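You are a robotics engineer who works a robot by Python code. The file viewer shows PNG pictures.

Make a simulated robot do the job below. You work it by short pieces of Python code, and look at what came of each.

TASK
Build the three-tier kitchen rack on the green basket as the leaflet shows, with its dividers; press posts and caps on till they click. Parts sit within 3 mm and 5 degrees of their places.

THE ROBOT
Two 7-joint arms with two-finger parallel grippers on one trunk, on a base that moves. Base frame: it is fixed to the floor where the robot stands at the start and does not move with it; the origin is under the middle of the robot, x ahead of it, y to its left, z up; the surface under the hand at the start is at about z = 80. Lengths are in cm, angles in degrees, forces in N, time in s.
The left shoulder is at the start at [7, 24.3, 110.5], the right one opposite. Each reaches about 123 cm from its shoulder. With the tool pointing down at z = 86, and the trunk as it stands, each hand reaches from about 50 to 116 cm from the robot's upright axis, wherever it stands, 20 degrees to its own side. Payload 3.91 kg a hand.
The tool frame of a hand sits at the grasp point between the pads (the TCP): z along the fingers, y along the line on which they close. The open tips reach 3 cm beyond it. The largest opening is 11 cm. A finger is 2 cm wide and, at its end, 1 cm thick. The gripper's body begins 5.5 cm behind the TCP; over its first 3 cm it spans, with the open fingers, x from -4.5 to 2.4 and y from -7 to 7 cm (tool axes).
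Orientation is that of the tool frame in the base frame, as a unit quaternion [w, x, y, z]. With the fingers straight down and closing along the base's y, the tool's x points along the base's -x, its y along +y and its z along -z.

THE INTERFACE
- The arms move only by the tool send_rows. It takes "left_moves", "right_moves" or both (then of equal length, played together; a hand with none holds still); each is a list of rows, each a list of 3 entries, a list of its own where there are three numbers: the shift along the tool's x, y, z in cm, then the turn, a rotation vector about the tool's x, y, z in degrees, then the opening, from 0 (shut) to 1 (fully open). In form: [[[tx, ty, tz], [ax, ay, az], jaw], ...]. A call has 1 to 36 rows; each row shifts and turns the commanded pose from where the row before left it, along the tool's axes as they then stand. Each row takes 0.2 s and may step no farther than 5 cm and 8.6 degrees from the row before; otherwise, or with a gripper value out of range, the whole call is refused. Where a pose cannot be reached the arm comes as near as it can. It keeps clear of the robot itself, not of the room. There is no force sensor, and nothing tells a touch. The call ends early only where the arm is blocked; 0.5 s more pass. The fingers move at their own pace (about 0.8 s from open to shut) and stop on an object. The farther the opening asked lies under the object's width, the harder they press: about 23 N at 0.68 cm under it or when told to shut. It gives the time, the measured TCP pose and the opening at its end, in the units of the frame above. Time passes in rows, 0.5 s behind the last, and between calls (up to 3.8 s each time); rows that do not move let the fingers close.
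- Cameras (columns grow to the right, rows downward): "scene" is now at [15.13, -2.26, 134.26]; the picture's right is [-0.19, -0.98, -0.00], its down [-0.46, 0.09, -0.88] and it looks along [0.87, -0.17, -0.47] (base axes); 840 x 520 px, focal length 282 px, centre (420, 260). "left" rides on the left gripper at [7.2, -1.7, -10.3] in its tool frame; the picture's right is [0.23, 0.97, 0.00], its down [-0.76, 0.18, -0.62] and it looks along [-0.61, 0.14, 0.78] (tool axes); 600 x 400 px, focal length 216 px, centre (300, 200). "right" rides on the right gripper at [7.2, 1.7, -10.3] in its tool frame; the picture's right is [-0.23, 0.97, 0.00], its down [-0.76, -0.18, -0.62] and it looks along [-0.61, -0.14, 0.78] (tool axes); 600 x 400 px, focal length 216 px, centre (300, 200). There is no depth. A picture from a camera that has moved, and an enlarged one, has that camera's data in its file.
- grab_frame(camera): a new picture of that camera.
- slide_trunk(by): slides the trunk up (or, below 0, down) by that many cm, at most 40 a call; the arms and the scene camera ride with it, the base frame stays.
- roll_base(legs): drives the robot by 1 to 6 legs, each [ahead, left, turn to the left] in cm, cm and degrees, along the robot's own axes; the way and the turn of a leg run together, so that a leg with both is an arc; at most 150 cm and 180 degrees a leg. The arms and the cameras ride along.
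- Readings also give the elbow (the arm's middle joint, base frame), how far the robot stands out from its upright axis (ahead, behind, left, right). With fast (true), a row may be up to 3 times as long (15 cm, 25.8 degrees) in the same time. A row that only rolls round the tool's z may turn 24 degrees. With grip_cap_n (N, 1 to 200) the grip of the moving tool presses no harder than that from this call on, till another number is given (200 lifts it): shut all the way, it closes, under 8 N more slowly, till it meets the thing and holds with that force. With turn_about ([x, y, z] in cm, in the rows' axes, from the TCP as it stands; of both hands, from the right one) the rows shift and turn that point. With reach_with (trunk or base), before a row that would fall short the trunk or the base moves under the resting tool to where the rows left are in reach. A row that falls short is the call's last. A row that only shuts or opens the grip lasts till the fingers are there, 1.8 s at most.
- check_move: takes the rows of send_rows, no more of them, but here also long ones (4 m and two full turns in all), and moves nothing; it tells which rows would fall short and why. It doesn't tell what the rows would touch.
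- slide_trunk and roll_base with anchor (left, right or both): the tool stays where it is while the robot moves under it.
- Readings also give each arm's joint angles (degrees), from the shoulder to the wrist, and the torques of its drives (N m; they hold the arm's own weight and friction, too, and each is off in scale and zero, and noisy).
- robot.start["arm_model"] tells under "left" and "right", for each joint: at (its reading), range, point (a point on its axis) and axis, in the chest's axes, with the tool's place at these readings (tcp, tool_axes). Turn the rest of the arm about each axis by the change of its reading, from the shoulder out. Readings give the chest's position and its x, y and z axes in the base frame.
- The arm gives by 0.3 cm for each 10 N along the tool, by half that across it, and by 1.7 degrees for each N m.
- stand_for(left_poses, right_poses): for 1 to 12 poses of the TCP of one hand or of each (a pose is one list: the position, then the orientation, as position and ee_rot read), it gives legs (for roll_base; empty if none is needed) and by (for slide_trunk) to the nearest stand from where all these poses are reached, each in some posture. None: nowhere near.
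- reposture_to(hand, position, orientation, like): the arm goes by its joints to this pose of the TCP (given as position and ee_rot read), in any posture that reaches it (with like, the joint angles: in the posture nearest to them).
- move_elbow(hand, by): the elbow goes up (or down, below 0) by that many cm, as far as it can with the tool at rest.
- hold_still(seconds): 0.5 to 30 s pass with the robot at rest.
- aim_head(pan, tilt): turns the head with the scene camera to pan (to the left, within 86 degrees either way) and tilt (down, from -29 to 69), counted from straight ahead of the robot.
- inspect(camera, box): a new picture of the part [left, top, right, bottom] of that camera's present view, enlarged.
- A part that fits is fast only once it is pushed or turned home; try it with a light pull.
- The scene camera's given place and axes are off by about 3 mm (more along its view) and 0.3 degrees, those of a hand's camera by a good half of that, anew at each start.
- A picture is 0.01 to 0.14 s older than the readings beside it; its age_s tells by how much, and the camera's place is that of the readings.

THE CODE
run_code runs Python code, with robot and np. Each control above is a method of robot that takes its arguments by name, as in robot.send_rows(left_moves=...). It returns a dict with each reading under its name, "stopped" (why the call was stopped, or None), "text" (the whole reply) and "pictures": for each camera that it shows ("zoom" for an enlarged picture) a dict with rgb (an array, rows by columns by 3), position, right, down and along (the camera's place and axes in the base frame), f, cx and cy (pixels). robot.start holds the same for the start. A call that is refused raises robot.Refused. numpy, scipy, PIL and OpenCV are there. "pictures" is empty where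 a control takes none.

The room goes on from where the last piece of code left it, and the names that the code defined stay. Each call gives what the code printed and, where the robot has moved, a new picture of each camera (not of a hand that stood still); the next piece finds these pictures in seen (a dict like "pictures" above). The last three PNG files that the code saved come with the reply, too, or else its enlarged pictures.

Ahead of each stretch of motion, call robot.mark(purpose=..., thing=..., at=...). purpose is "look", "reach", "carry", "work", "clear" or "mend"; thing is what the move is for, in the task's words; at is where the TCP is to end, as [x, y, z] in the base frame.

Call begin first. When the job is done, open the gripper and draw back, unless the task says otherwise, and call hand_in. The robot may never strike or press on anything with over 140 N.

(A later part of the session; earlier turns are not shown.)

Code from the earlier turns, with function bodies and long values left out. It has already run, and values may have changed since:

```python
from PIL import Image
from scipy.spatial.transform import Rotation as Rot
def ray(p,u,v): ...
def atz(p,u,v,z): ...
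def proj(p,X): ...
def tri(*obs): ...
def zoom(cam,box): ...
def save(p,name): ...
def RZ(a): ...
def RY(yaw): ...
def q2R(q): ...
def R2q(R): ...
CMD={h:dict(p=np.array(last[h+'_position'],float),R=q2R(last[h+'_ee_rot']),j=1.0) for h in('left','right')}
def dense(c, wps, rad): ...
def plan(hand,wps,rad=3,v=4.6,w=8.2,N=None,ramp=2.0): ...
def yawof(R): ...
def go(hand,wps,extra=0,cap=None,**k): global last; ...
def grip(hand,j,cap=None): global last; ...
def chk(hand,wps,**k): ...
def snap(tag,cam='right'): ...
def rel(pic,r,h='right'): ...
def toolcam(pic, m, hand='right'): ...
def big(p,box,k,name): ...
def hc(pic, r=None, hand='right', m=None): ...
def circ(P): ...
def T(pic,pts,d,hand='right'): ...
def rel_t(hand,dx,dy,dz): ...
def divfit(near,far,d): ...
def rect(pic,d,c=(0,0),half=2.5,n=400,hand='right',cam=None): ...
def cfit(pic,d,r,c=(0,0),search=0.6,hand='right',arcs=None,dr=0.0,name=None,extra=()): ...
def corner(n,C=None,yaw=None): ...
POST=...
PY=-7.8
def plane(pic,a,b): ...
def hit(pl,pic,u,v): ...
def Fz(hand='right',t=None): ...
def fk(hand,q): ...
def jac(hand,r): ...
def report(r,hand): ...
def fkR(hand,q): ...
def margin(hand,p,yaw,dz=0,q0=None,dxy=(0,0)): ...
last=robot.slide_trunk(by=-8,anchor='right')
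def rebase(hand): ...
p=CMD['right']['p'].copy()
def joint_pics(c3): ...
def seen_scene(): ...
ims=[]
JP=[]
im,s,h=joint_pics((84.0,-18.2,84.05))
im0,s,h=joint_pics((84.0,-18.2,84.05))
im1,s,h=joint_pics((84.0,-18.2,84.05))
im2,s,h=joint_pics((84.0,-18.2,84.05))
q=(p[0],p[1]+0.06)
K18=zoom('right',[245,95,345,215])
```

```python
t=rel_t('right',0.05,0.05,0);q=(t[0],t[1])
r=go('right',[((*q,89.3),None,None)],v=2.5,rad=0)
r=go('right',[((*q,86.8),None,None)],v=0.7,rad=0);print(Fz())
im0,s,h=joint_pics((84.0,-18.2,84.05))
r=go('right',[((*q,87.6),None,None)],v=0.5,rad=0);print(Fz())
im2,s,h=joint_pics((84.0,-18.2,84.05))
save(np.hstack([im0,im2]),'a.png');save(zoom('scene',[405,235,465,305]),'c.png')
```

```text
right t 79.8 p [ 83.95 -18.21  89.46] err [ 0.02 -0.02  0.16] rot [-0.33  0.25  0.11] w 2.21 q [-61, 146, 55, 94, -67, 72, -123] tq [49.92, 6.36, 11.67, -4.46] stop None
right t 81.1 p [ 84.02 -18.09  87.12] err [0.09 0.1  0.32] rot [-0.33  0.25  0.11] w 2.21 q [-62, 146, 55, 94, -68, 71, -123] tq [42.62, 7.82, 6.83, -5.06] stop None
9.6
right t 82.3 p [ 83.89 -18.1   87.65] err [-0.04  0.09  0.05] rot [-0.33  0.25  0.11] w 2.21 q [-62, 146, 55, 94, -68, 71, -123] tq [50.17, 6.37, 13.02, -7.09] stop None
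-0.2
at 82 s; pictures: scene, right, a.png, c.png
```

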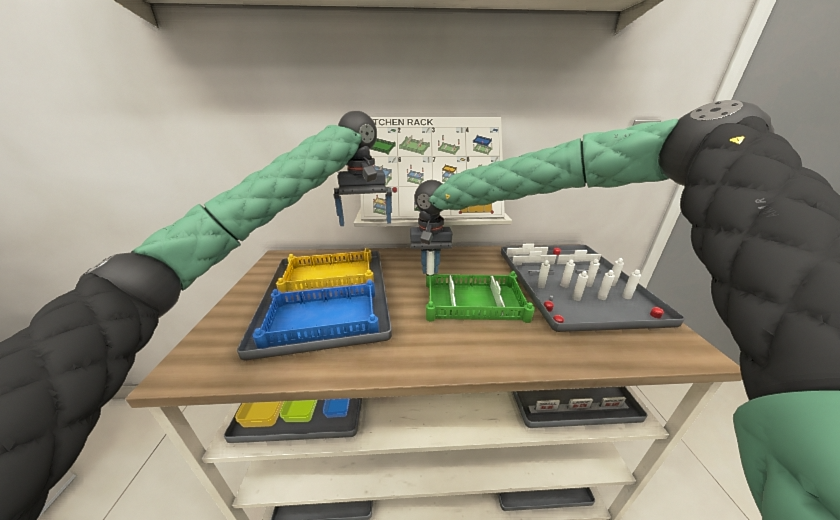

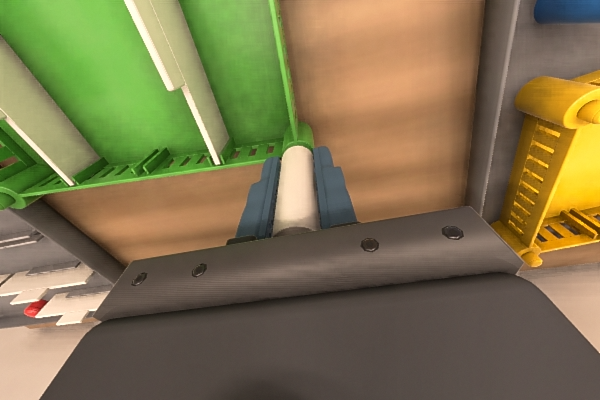

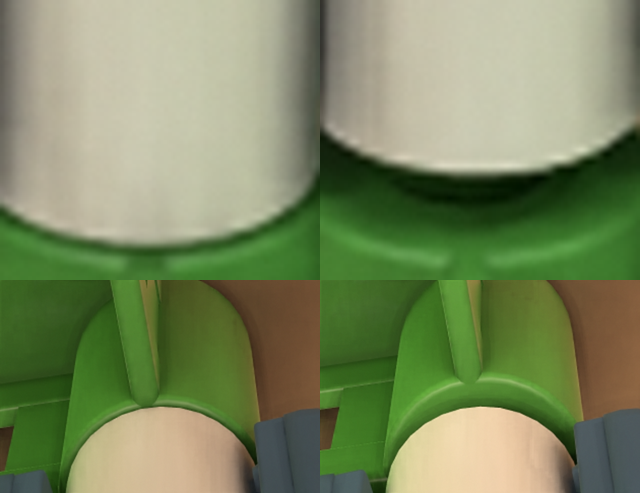

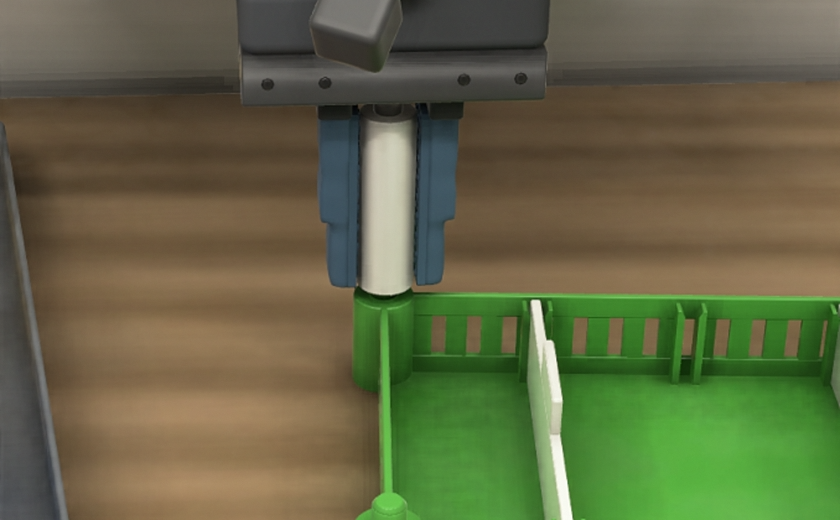

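```python
r=go('right',[((*q,88.6),None,None),((*q,90.0),-12.4,None)],v=1.5,rad=0)
K18=zoom('right',[245,95,345,215])
a=cfit(K18,3.2,1.1,arcs=[(-60,60)],search=.5,name='a.png')[0];b=cfit(K18,6.0,1.2,arcs=[(-95,95)],search=.5,name='b.png')[0];print(a,b)
K19=zoom('right',[100,0,330,200])
```

```text
right t 83.4 p [ 83.86 -18.11  90.1 ] err [-0.07  0.08  0.1 ] rot [-0.47 -0.06  0.11] w 2.21 q [-60, 146, 54, 94, -66, 72, -119] tq [49.46, 6.45, 12.36, -8.32] stop None
[0.25 0.  ] [0.2  0.03]
at 83 s; pictures: scene, right, a.png, b.png
```

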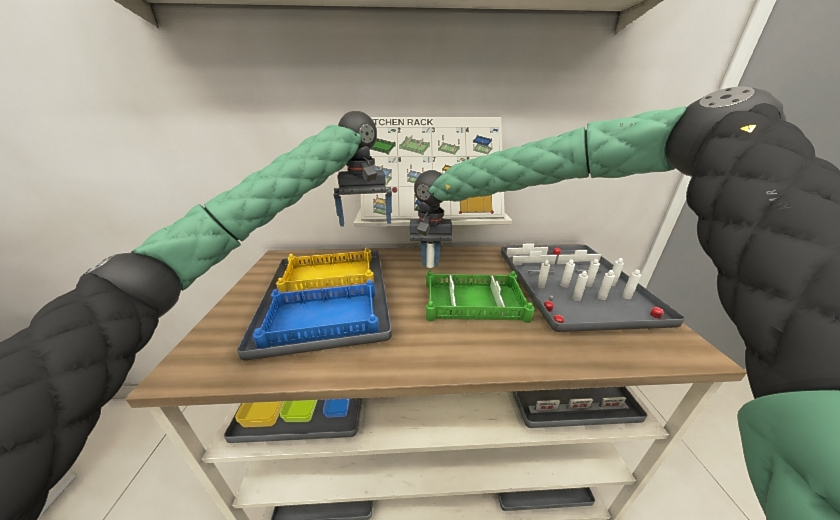

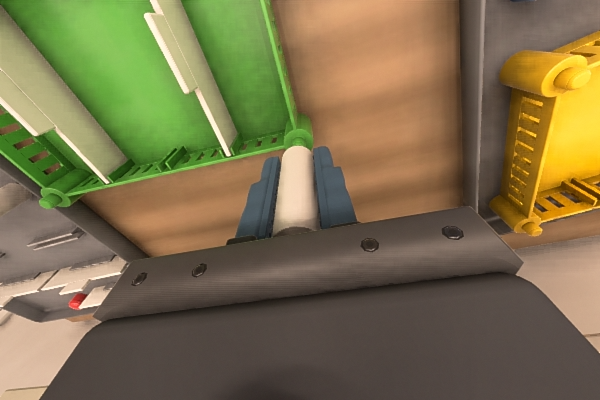

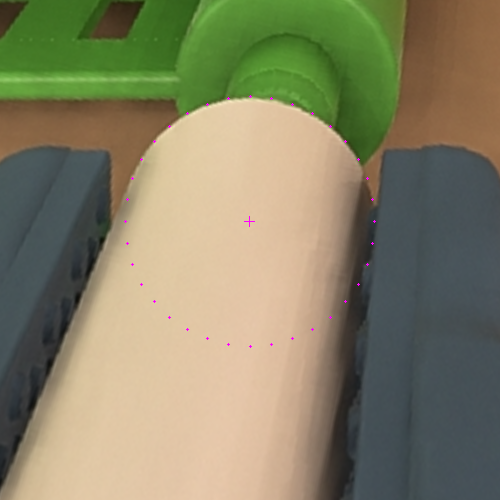

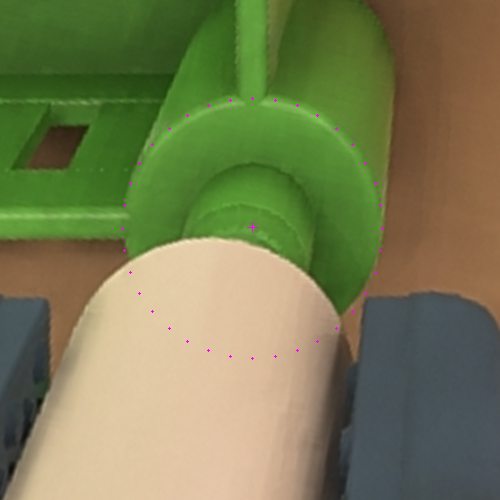

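```python
r=go('right',[((*q,87.1),None,None)],v=0.6,rad=0);print(Fz())
r=grip('right',0.245)
r=go('right',[((*q,86.0),None,None)],v=0.5,rad=0,extra=2);print(Fz())
im0,s,h=joint_pics((84.0,-18.2,84.05))
r=go('right',[((*q,87.35),None,None)],v=0.6,rad=0)
r=grip('right',0,cap=1.5)
im1,s,h=joint_pics((84.0,-18.2,84.05))
r=go('right',[((*q,87.65),None,None)],v=0.5,rad=0);print(Fz())
im2,s,h=joint_pics((84.0,-18.2,84.05))
save(np.hstack([im0,im1,im2]),'a.png');save(zoom('scene',[405,235,465,305]),'c.png')
```

```text
right t 85.0 p [ 84.06 -18.12  87.28] err [0.13 0.07 0.18] rot [-0.35 -0.08  0.23] w 2.21 q [-62, 146, 54, 94, -68, 70, -118] tq [47.84, 7.81, 10.87, -5.48] stop None
2.8
right t 86.2 p [ 84.08 -18.15  87.28] err [0.15 0.04 0.18] rot [-0.08  0.35  0.23] w 2.76 q [-62, 146, 54, 94, -68, 70, -118] tq [46.77, 6.14, 10.27, -5.71] stop None
right t 87.7 p [ 84.21 -18.2   87.15] err [ 0.28 -0.01  1.15] rot [-0.01 -0.11  0.11] w 2.76 q [-63, 146, 55, 94, -68, 70, -118] tq [30.06, 8.32, 0.97, -2.21] stop None
25.8
right t 89.1 p [ 83.94 -18.12  87.36] err [0.01 0.07 0.01] rot [-0.33  0.15  0.23] w 2.76 q [-62, 146, 55, 94, -68, 71, -118] tq [48.14, 5.47, 11.49, -6.89] stop None
right t 90.4 p [ 83.98 -18.08  87.47] err [0.05 0.11 0.12] rot [-0.14 -0.22  0.11] w 2.19 q [-62, 146, 55, 94, -68, 70, -118] tq [49.32, 6.64, 10.99, -4.9] stop None
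right t 91.4 p [ 84.06 -18.26  87.71] err [ 0.13 -0.07  0.06] rot [-0.25 -0.2   0.11] w 2.19 q [-62, 146, 55, 94, -68, 71, -118] tq [49.35, 6.89, 11.17, -6.83] stop None
0.8
at 91 s; pictures: scene, right, a.png, c.png
```

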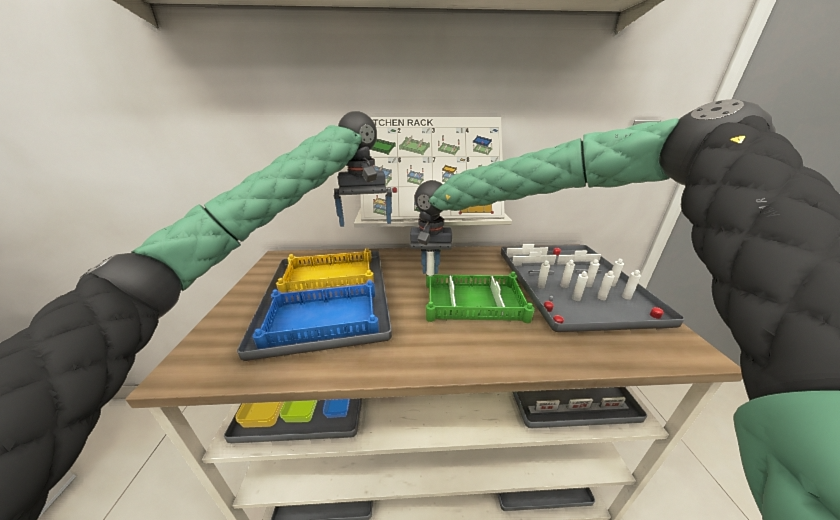

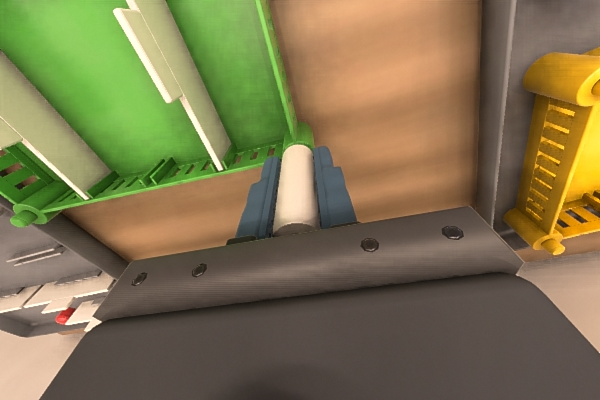

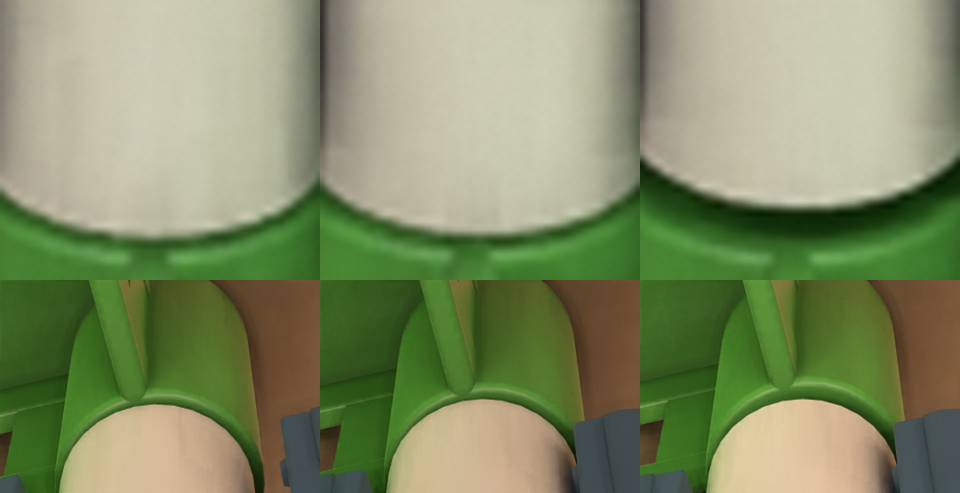

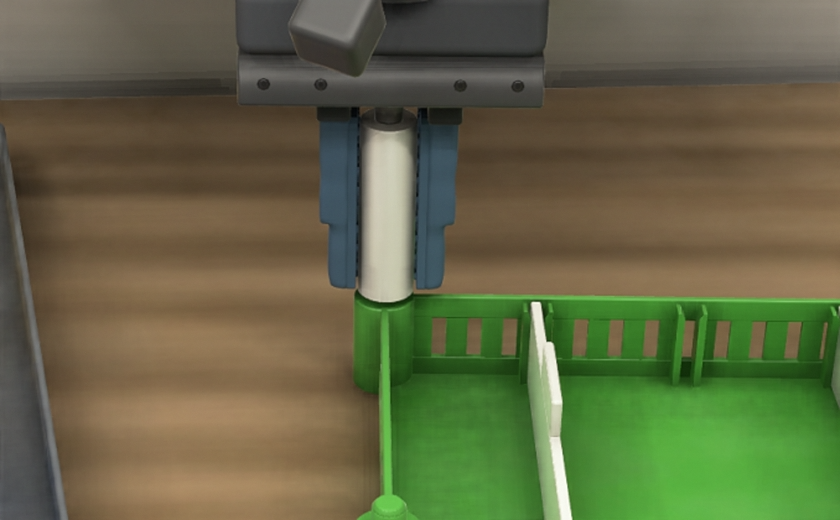

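```python
r=go('right',[((*q,89.8),None,None)],v=1.5,rad=0,cap=3)
r=go('right',[((q[0]-0.04,q[1],87.2),None,None),((q[0]-0.12,q[1],84.55),None,None)],v=0.7,rad=0,extra=2);print(Fz())
im0,s,h=joint_pics((84.0,-18.2,84.05))
save(im0,'a.png');save(zoom('scene',[405,235,465,305]),'c.png')
```

```text
right t 92.7 p [ 83.97 -18.32  89.91] err [ 0.04 -0.13  0.11] rot [-0.25 -0.2   0.11] w 2.19 q [-61, 146, 56, 94, -67, 72, -118] tq [49.94, 7.64, 11.45, -7.58] stop None
right t 95.1 p [ 84.01 -18.04  87.17] err [0.2  0.15 2.62] rot [-0.16 -0.44  0.23] w 2.21 q [-63, 146, 55, 94, -68, 70, -118] tq [5.53, 11.33, -9.4, 3.51] stop None
57.7
at 95 s; pictures: scene, right, a.png, c.png
```

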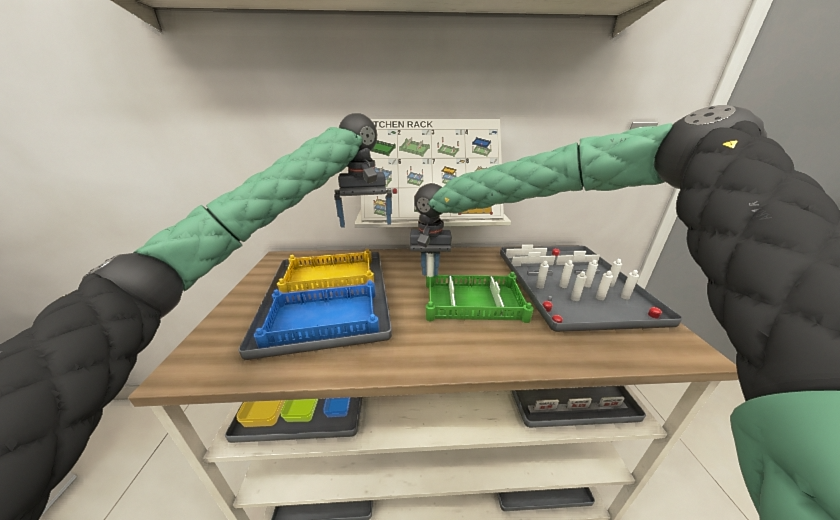

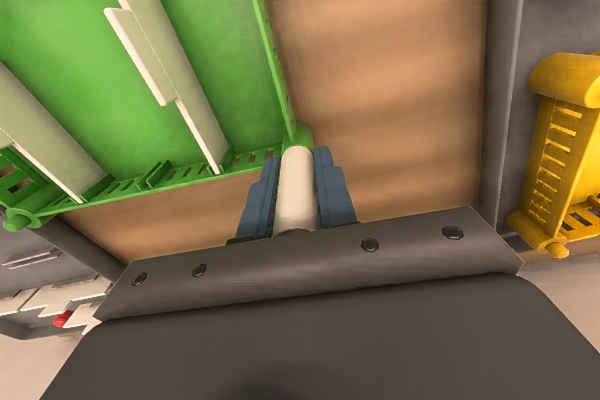

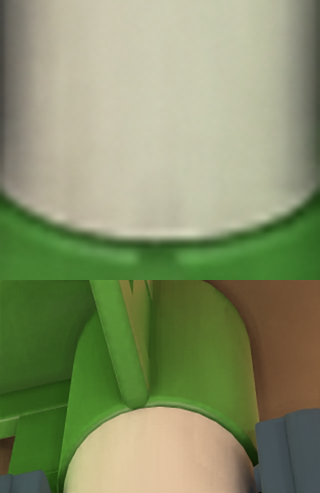

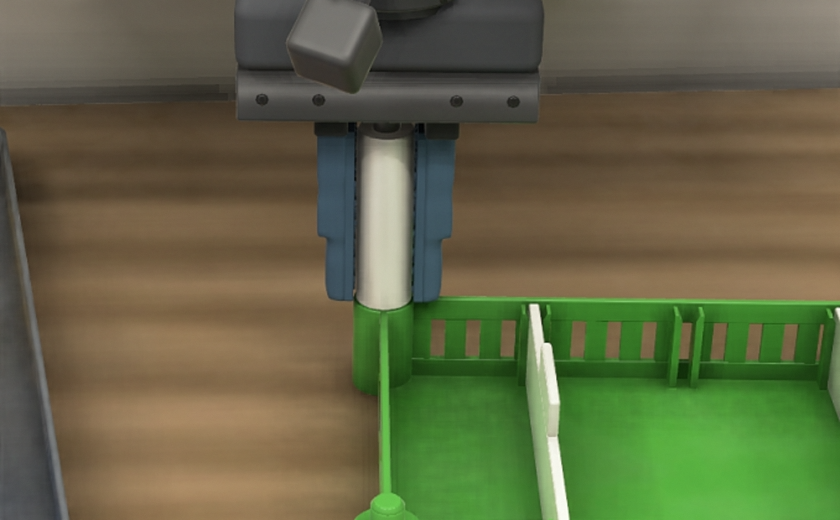

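```python
r=go('right',[((q[0],q[1]+0.03,87.15),None,None)],v=0.9,rad=0)
robot.mark(purpose='clear',thing='post',at=[q[0],q[1],97])
r=grip('right',0.3)
robot.mark(purpose='reach',thing='post',at=[*POST[2],84.6])
r=go('right',[((q[0]-0.1,q[1],97.3),None,.36),((74,-42,97),-10,.42),((*POST[2],92.8),PY,.42)],rad=[1.0,5],cap=200)
H1=zoom('right',[245,95,345,195]);H2=zoom('scene',[405,235,545,325])
c,rr,_=cfit(H1,5.0,1.1,dr=0.03,name='a.png');print(c,rr)
save(H2,'c.png')
```

```text
right t 99.5 p [ 84.   -18.17  87.26] err [ 0.07 -0.01  0.11] rot [-0.02 -0.23  0.23] w 2.18 q [-62, 146, 55, 95, -69, 71, -118] tq [47.51, 8.03, 11.29, -6.3] stop None
right t 100.3 p [ 83.85 -18.23  87.14] err [-0.08 -0.07 -0.01] rot [-0.02 -0.23  0.34] w 3.32 q [-62, 146, 55, 95, -69, 71, -118] tq [46.9, 8.01, 10.03, -6.55] stop None
right t 104.3 p [ 69.11 -55.94  92.98] err [-0.1   0.18  0.18] rot [-0.23  0.02  0.23] w 4.59 q [-43, 108, 45, 105, -78, 87, -145] tq [29.01, 28.89, 12.88, -3.0] stop None
[-0.11 -0.15] 1.09
at 104 s; pictures: scene, right, a.png, c.png
```

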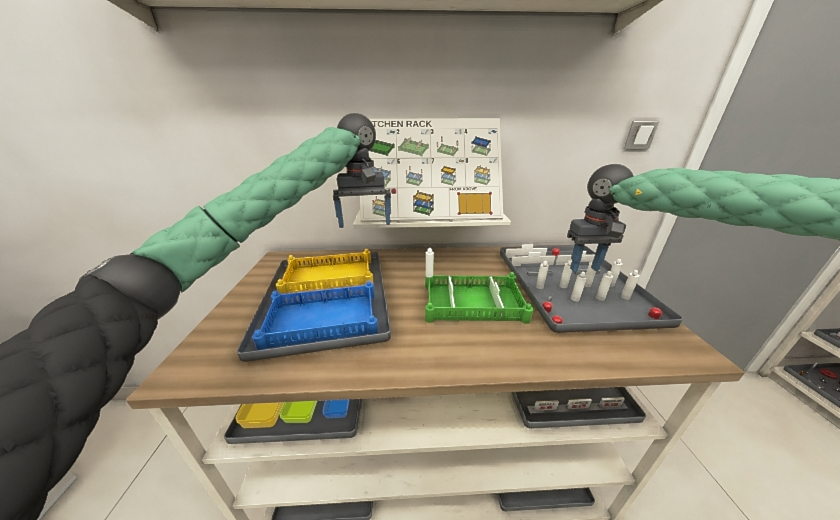

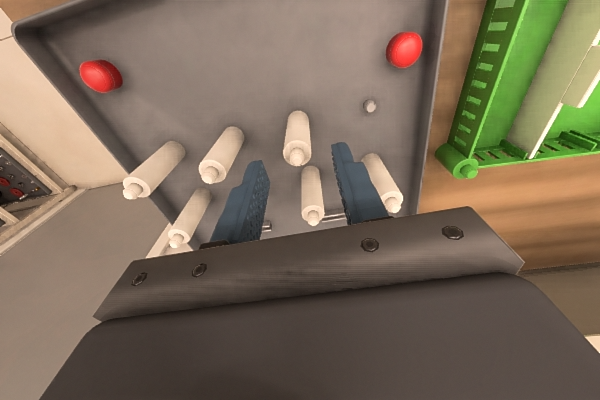

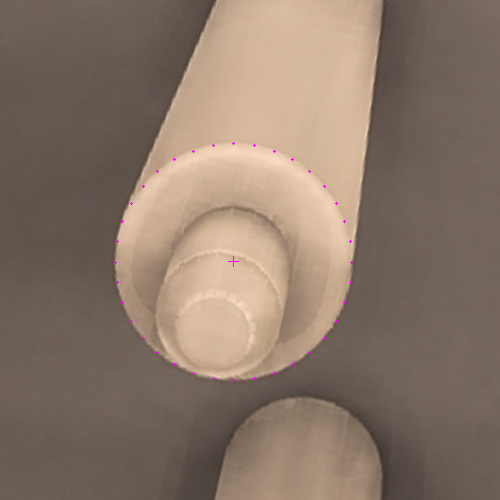

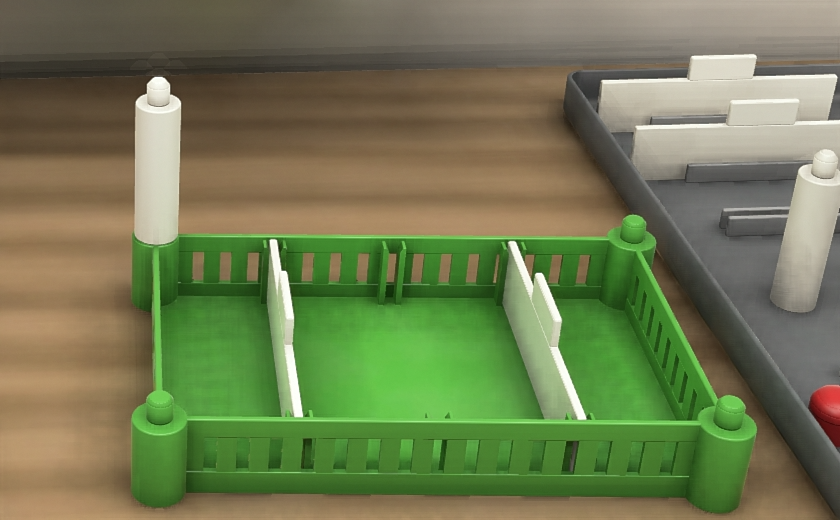

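```python
t=rel_t('right',c[0]-0.03,c[1],0)
r=go('right',[((t[0],t[1],90.5),None,.36),((t[0],t[1],84.6),None,.3)],v=3)
r=grip('right',0,cap=10)
H3=zoom('right',[245,95,345,245])
cc=corner('NL');robot.mark(purpose='carry',thing='post',at=[*cc,87.3])
r=go('right',[((t[0],t[1],91.6),None,None),((*cc,91.2),-12.4,None)],rad=[2.5])
H4=zoom('right',[260,100,335,175])
a=cfit(H4,4.3,1.1,arcs=[(-65,65)],search=.5,name='a.png')[0];b=cfit(H4,7.2,1.2,arcs=[(-95,95)],search=.5,name='b.png')[0];print(a,b)
print('shoulder',cfit(zoom('right',[260,185,340,250]),-3.15,1.1,arcs=[(-60,60)],search=.4,name='c.png')[:2])
```

```text
right t 105.7 p [ 69.4  -56.09  84.61] err [0.07 0.2  0.01] rot [-0.32  0.37  0.12] w 3.28 q [-48, 108, 42, 105, -81, 80, -145] tq [29.85, 25.62, 13.49, -2.72] stop None
right t 106.8 p [ 69.39 -56.14  84.65] err [0.06 0.15 0.05] rot [0.   0.   0.23] w 2.17 q [-48, 108, 42, 105, -81, 79, -145] tq [30.43, 25.97, 13.59, -2.13] stop None
right t 109.8 p [ 69.61 -14.91  91.11] err [ 0.13  0.03 -0.09] rot [-0.53  0.4   0.47] w 2.17 q [-54, 142, 54, 114, -68, 70, -105] tq [40.98, 9.73, 10.81, -6.14] stop None
[0.08 0.  ] [ 0.49 -0.19]
shoulder (array([-0.04,  0.03]), np.float64(1.1))
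at 110 s; pictures: scene, right, a.png, b.png, c.png
```

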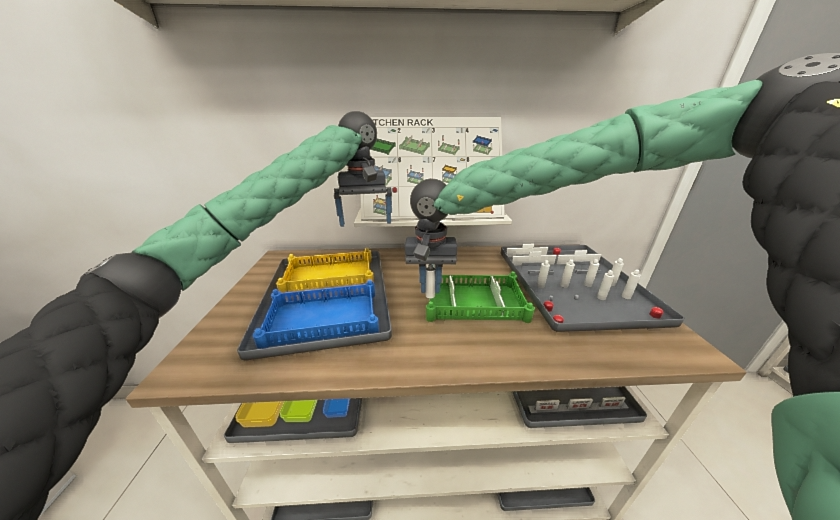

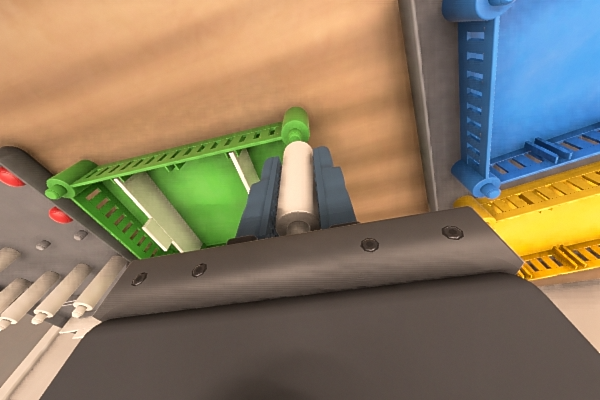

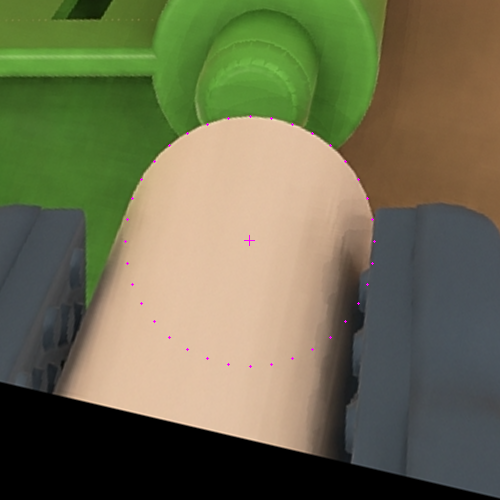

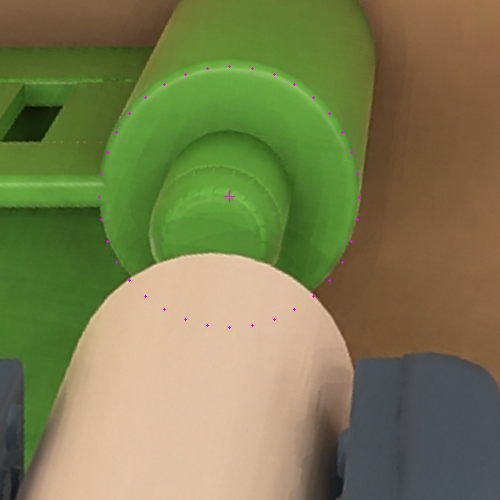

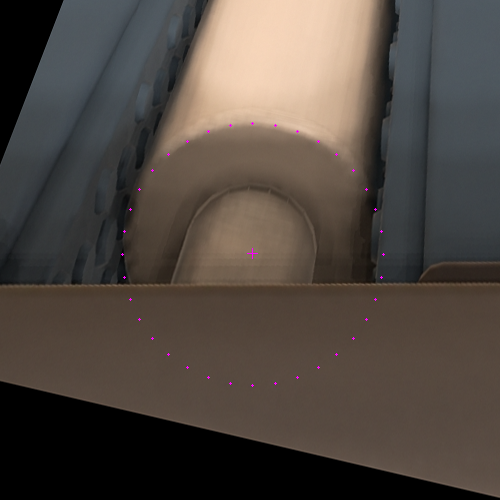

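```python
CMD['right']['R']=Rot.from_rotvec(np.radians([-0.3,0.15,0.25])).as_matrix()@CMD['right']['R']
t=rel_t('right',0.41,-0.19,0);q=(t[0],t[1])
t0=last['right_joint torques'][0]
r=go('right',[((*q,90.3),-12.3,None),((*q,88.6),None,None)],v=0.8,rad=0);print(Fz())
C3d=(q[0],q[1],84.05)
im0,s,h=joint_pics(C3d)
robot.mark(purpose='work',thing='post',at=[*q,87.25])
r=go('right',[((*q,86.15),None,None)],v=0.7,rad=0);print(Fz())
im1,s,h=joint_pics(C3d)
r=go('right',[((*q,87.65),None,None)],v=0.5,rad=0,cap=2);print(Fz())
im2,s,h=joint_pics(C3d)
save(np.hstack([im0,im1,im2]),'a.png');save(zoom('scene',[395,255,475,325]),'c.png')
```

```text
right t 111.3 p [ 69.08 -15.06  88.66] err [ 0.04 -0.02  0.06] rot [ 0.11 -0.01 -0.1 ] w 2.17 q [-55, 142, 54, 115, -71, 68, -103] tq [44.22, 8.1, 11.8, -6.37] stop None
-5.2
right t 112.9 p [ 69.16 -14.99  87.26] err [0.12 0.05 1.11] rot [ 0.08 -0.35 -0.1 ] w 2.19 q [-56, 142, 53, 115, -72, 67, -102] tq [24.69, 8.53, -0.43, -2.45] stop None
26.2
right t 114.3 p [ 69.05 -14.96  87.68] err [0.01 0.08 0.03] rot [ 0.09 -0.24 -0.1 ] w 2.2 q [-56, 142, 53, 116, -71, 67, -102] tq [42.01, 9.78, 11.02, -5.26] stop None
-1.7
at 114 s; pictures: scene, right, a.png, c.png
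```

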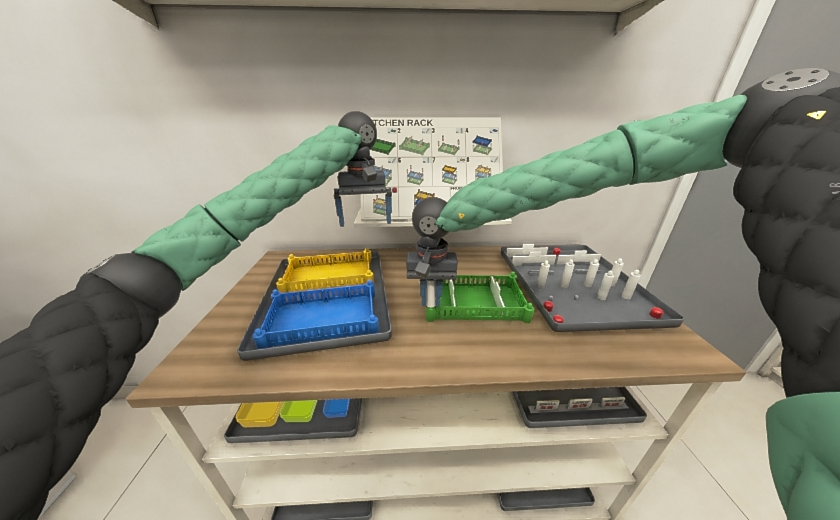

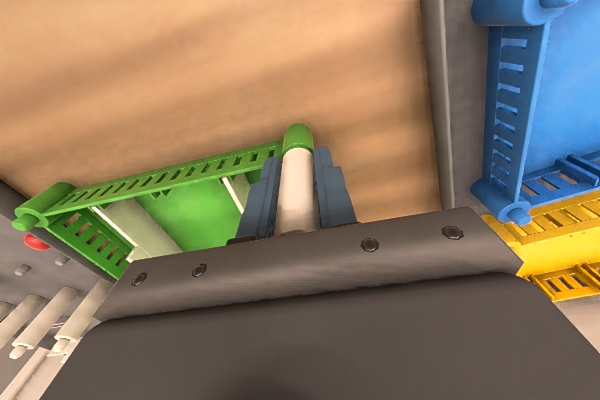

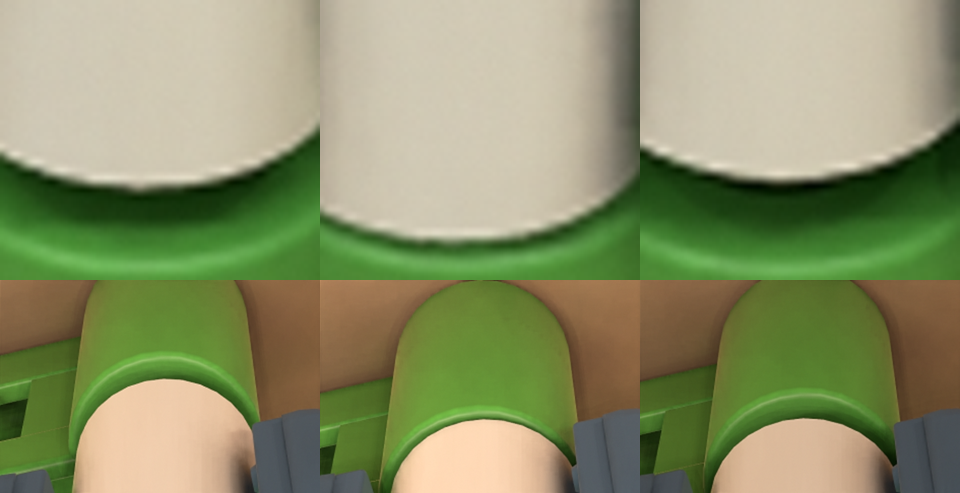

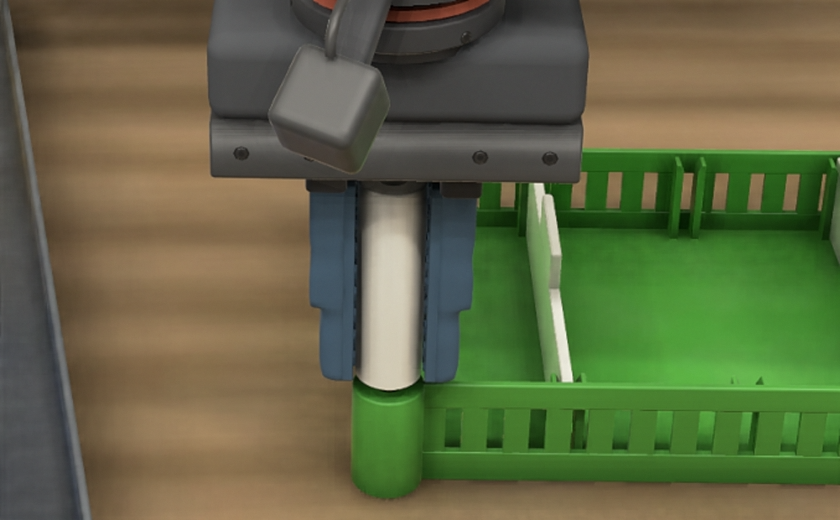

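```python
t0=42.5
r=go('right',[((*q,87.2),None,None),((q[0]-0.05,q[1],84.5),None,None)],v=0.6,rad=0,extra=2);print(Fz())
im1,s,h=joint_pics(C3d)
save(im1,'a.png')
```

```text
right t 116.4 p [ 69.16 -14.88  87.18] err [0.17 0.16 2.68] rot [-0.06 -0.57 -0.22] w 2.21 q [-57, 142, 53, 115, -72, 67, -102] tq [-2.33, 14.39, -13.5, 4.4] stop None
72.1
at 117 s; pictures: scene, right, a.png
```

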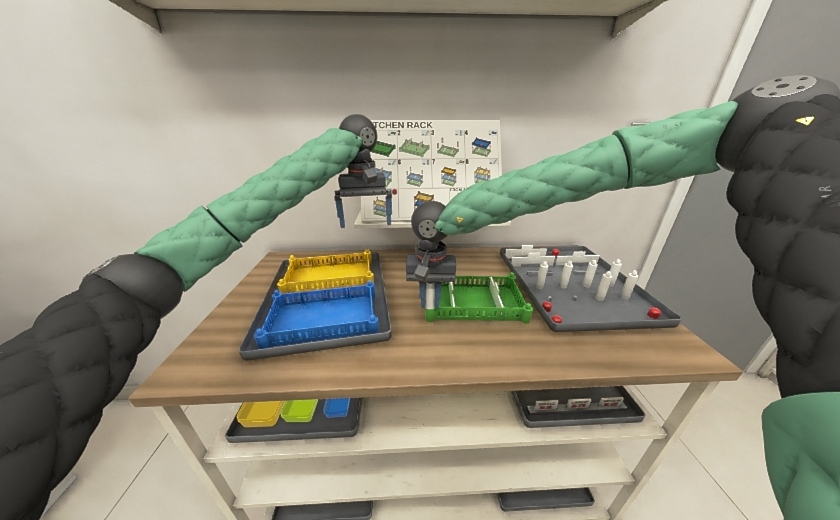

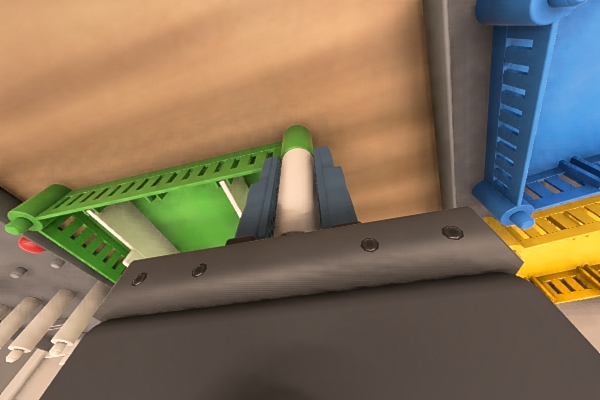

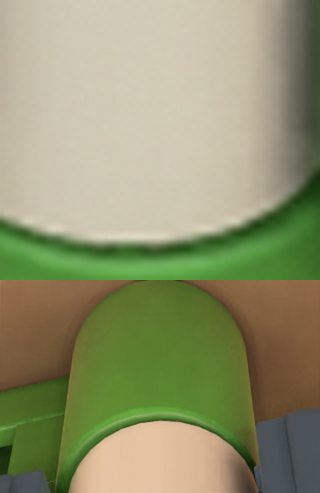

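```python
r=go('right',[((*q,87.2),None,None)],v=0.8,rad=0);print(Fz())
im0,s,h=joint_pics(C3d)
r=go('right',[((*q,87.55),None,None)],v=0.5,rad=0);print(Fz())
im2,s,h=joint_pics(C3d)
save(np.hstack([im1,im0,im2]),'a.png');save(zoom('scene',[395,255,475,325]),'c.png')
```

```text
right t 120.8 p [ 69.15 -15.05  87.22] err [ 0.11 -0.01  0.02] rot [-0.04 -0.34 -0.1 ] w 2.21 q [-56, 142, 53, 116, -72, 67, -102] tq [41.37, 10.41, 10.81, -4.17] stop None
1.8
right t 121.6 p [ 68.97 -15.    87.39] err [-0.07  0.04 -0.16] rot [-0.04 -0.34 -0.1 ] w 2.21 q [-56, 142, 53, 116, -72, 67, -102] tq [41.82, 8.86, 11.24, -6.14] stop None
1.1
at 122 s; pictures: scene, a.png, c.png
```

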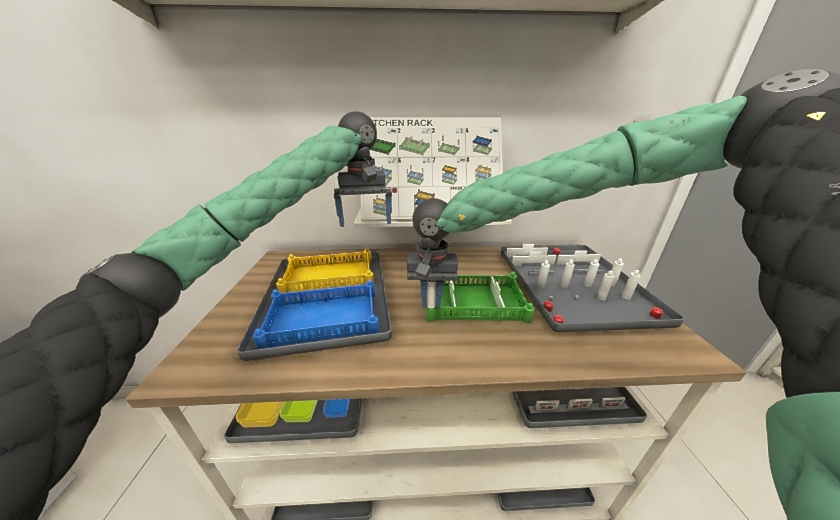

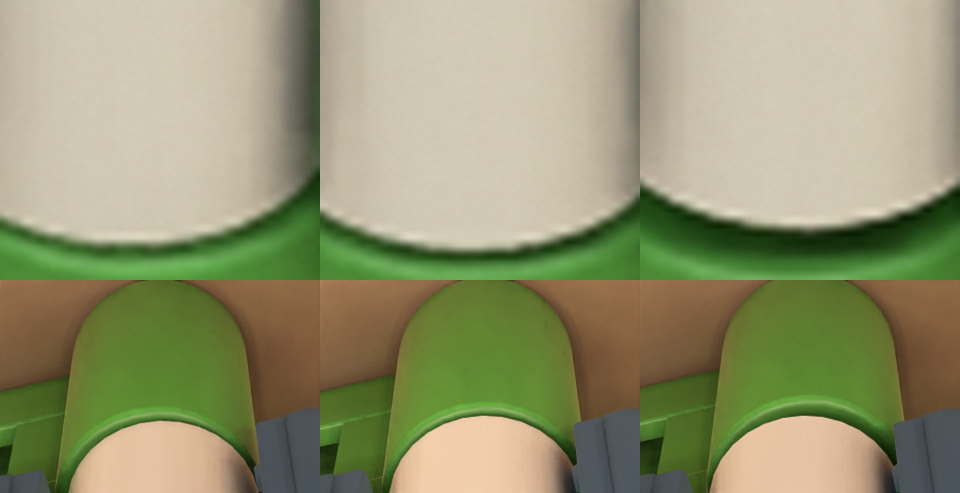

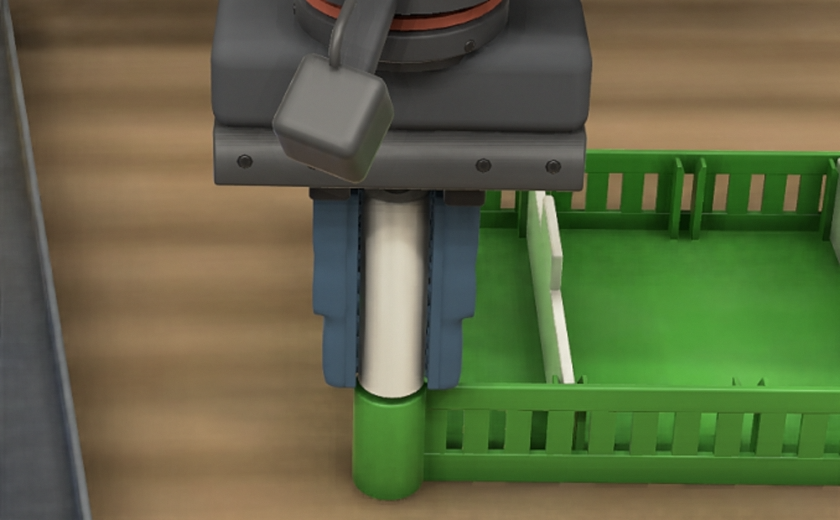

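```python
r=go('right',[((*q,89.9),None,None)],v=1.5,rad=0,cap=200)
r=go('right',[((*q,87.3),None,None),((*q,85.7),None,None)],v=0.7,rad=0,extra=1);print(Fz())
r=go('right',[((*q,87.1),None,None)],v=0.8,rad=0);print(Fz())
r=grip('right',0.26)
r=go('right',[((*q,93.4),None,None)],v=3,rad=0,extra=2)
N0=zoom('scene',[395,245,475,325]);N1=zoom('right',[245,95,345,215])
print(cfit(N1,2.0,1.1,search=.5,name='a.png')[:2]);save(N0,'b.png');save(N1,'c.png')
```

```text
right t 122.7 p [ 69.05 -14.97  89.78] err [ 0.01  0.07 -0.12] rot [ 0.08 -0.35 -0.1 ] w 2.13 q [-54, 141, 54, 115, -70, 68, -103] tq [42.62, 9.06, 12.07, -4.6] stop None
right t 125.0 p [ 69.08 -14.97  87.23] err [0.04 0.07 1.53] rot [ 0.06 -0.47 -0.22] w 2.13 q [-56, 142, 53, 115, -72, 67, -102] tq [16.78, 10.43, -4.66, -0.95] stop None
41.4
right t 125.9 p [ 69.09 -14.97  87.24] err [0.05 0.07 0.14] rot [ 0.08 -0.35 -0.1 ] w 2.13 q [-56, 142, 53, 116, -72, 67, -102] tq [38.02, 9.01, 8.89, -2.7] stop None
7.2
right t 126.6 p [ 69.07 -14.97  87.24] err [0.03 0.07 0.14] rot [ 0.08 -0.35 -0.1 ] w 2.82 q [-56, 142, 53, 116, -72, 67, -102] tq [39.89, 7.62, 8.96, -4.81] stop None
right t 128.1 p [ 69.06 -14.88  93.26] err [ 0.02  0.16 -0.14] rot [ 0.09 -0.24 -0.1 ] w 2.82 q [-52, 141, 55, 115, -67, 71, -104] tq [41.9, 9.7, 12.09, -5.99] stop None
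(array([ 0.04, -0.15]), np.float64(1.1))
at 128 s; pictures: scene, right, a.png, b.png, c.png
```

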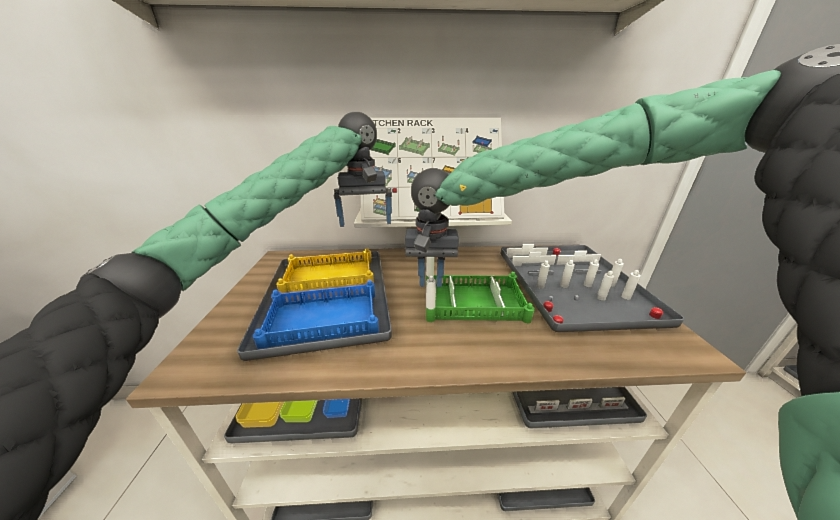

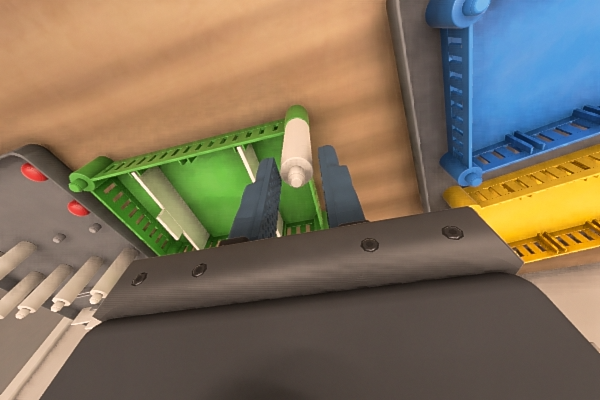

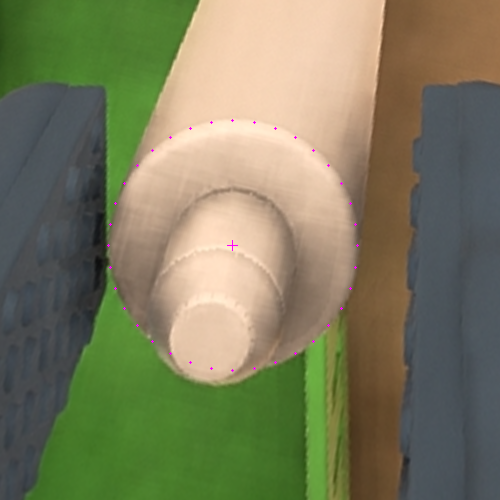

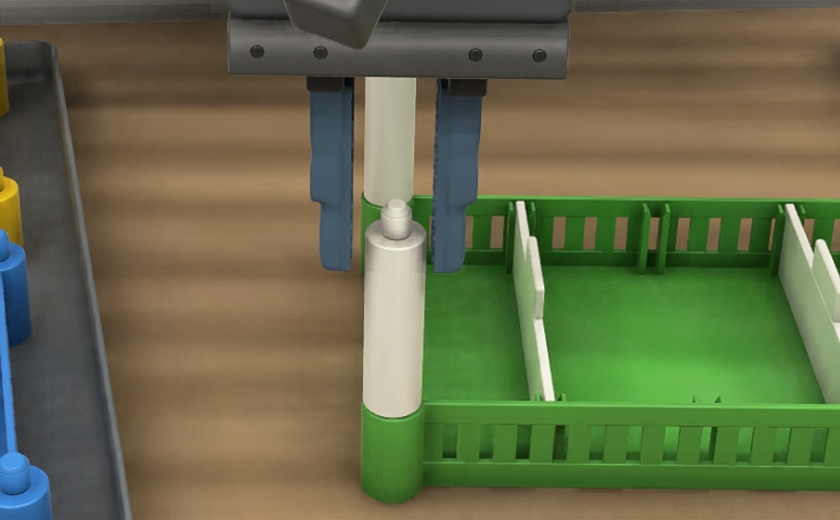

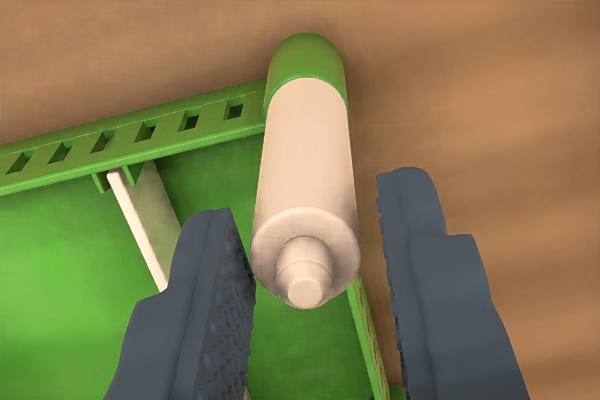

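```python
r=go('right',[(rel_t('right',0,0.42,0),None,None)],v=0.4,rad=0)
N2=zoom('scene',[395,245,475,325]);N3=zoom('right',[245,95,345,215])
a=N0['rgb'][170:510,330:470];b=N2['rgb'][170:510,330:470]
save(np.array(Image.fromarray(np.hstack([a,b,np.abs(a.astype(int)-b).clip(0,80).astype(np.uint8)*3])).resize((840,680),Image.BICUBIC)),'a.png');save(N2,'b.png');save(N3,'c.png')
```

```text
right t 129.1 p [ 69.25 -14.57  93.33] err [ 0.12  0.06 -0.07] rot [-0.01 -0.11 -0.22] w 2.82 q [-52, 142, 55, 114, -67, 71, -104] tq [42.39, 10.15, 11.73, -5.54] stop None
at 129 s; pictures: scene, right, a.png, b.png, c.png
```

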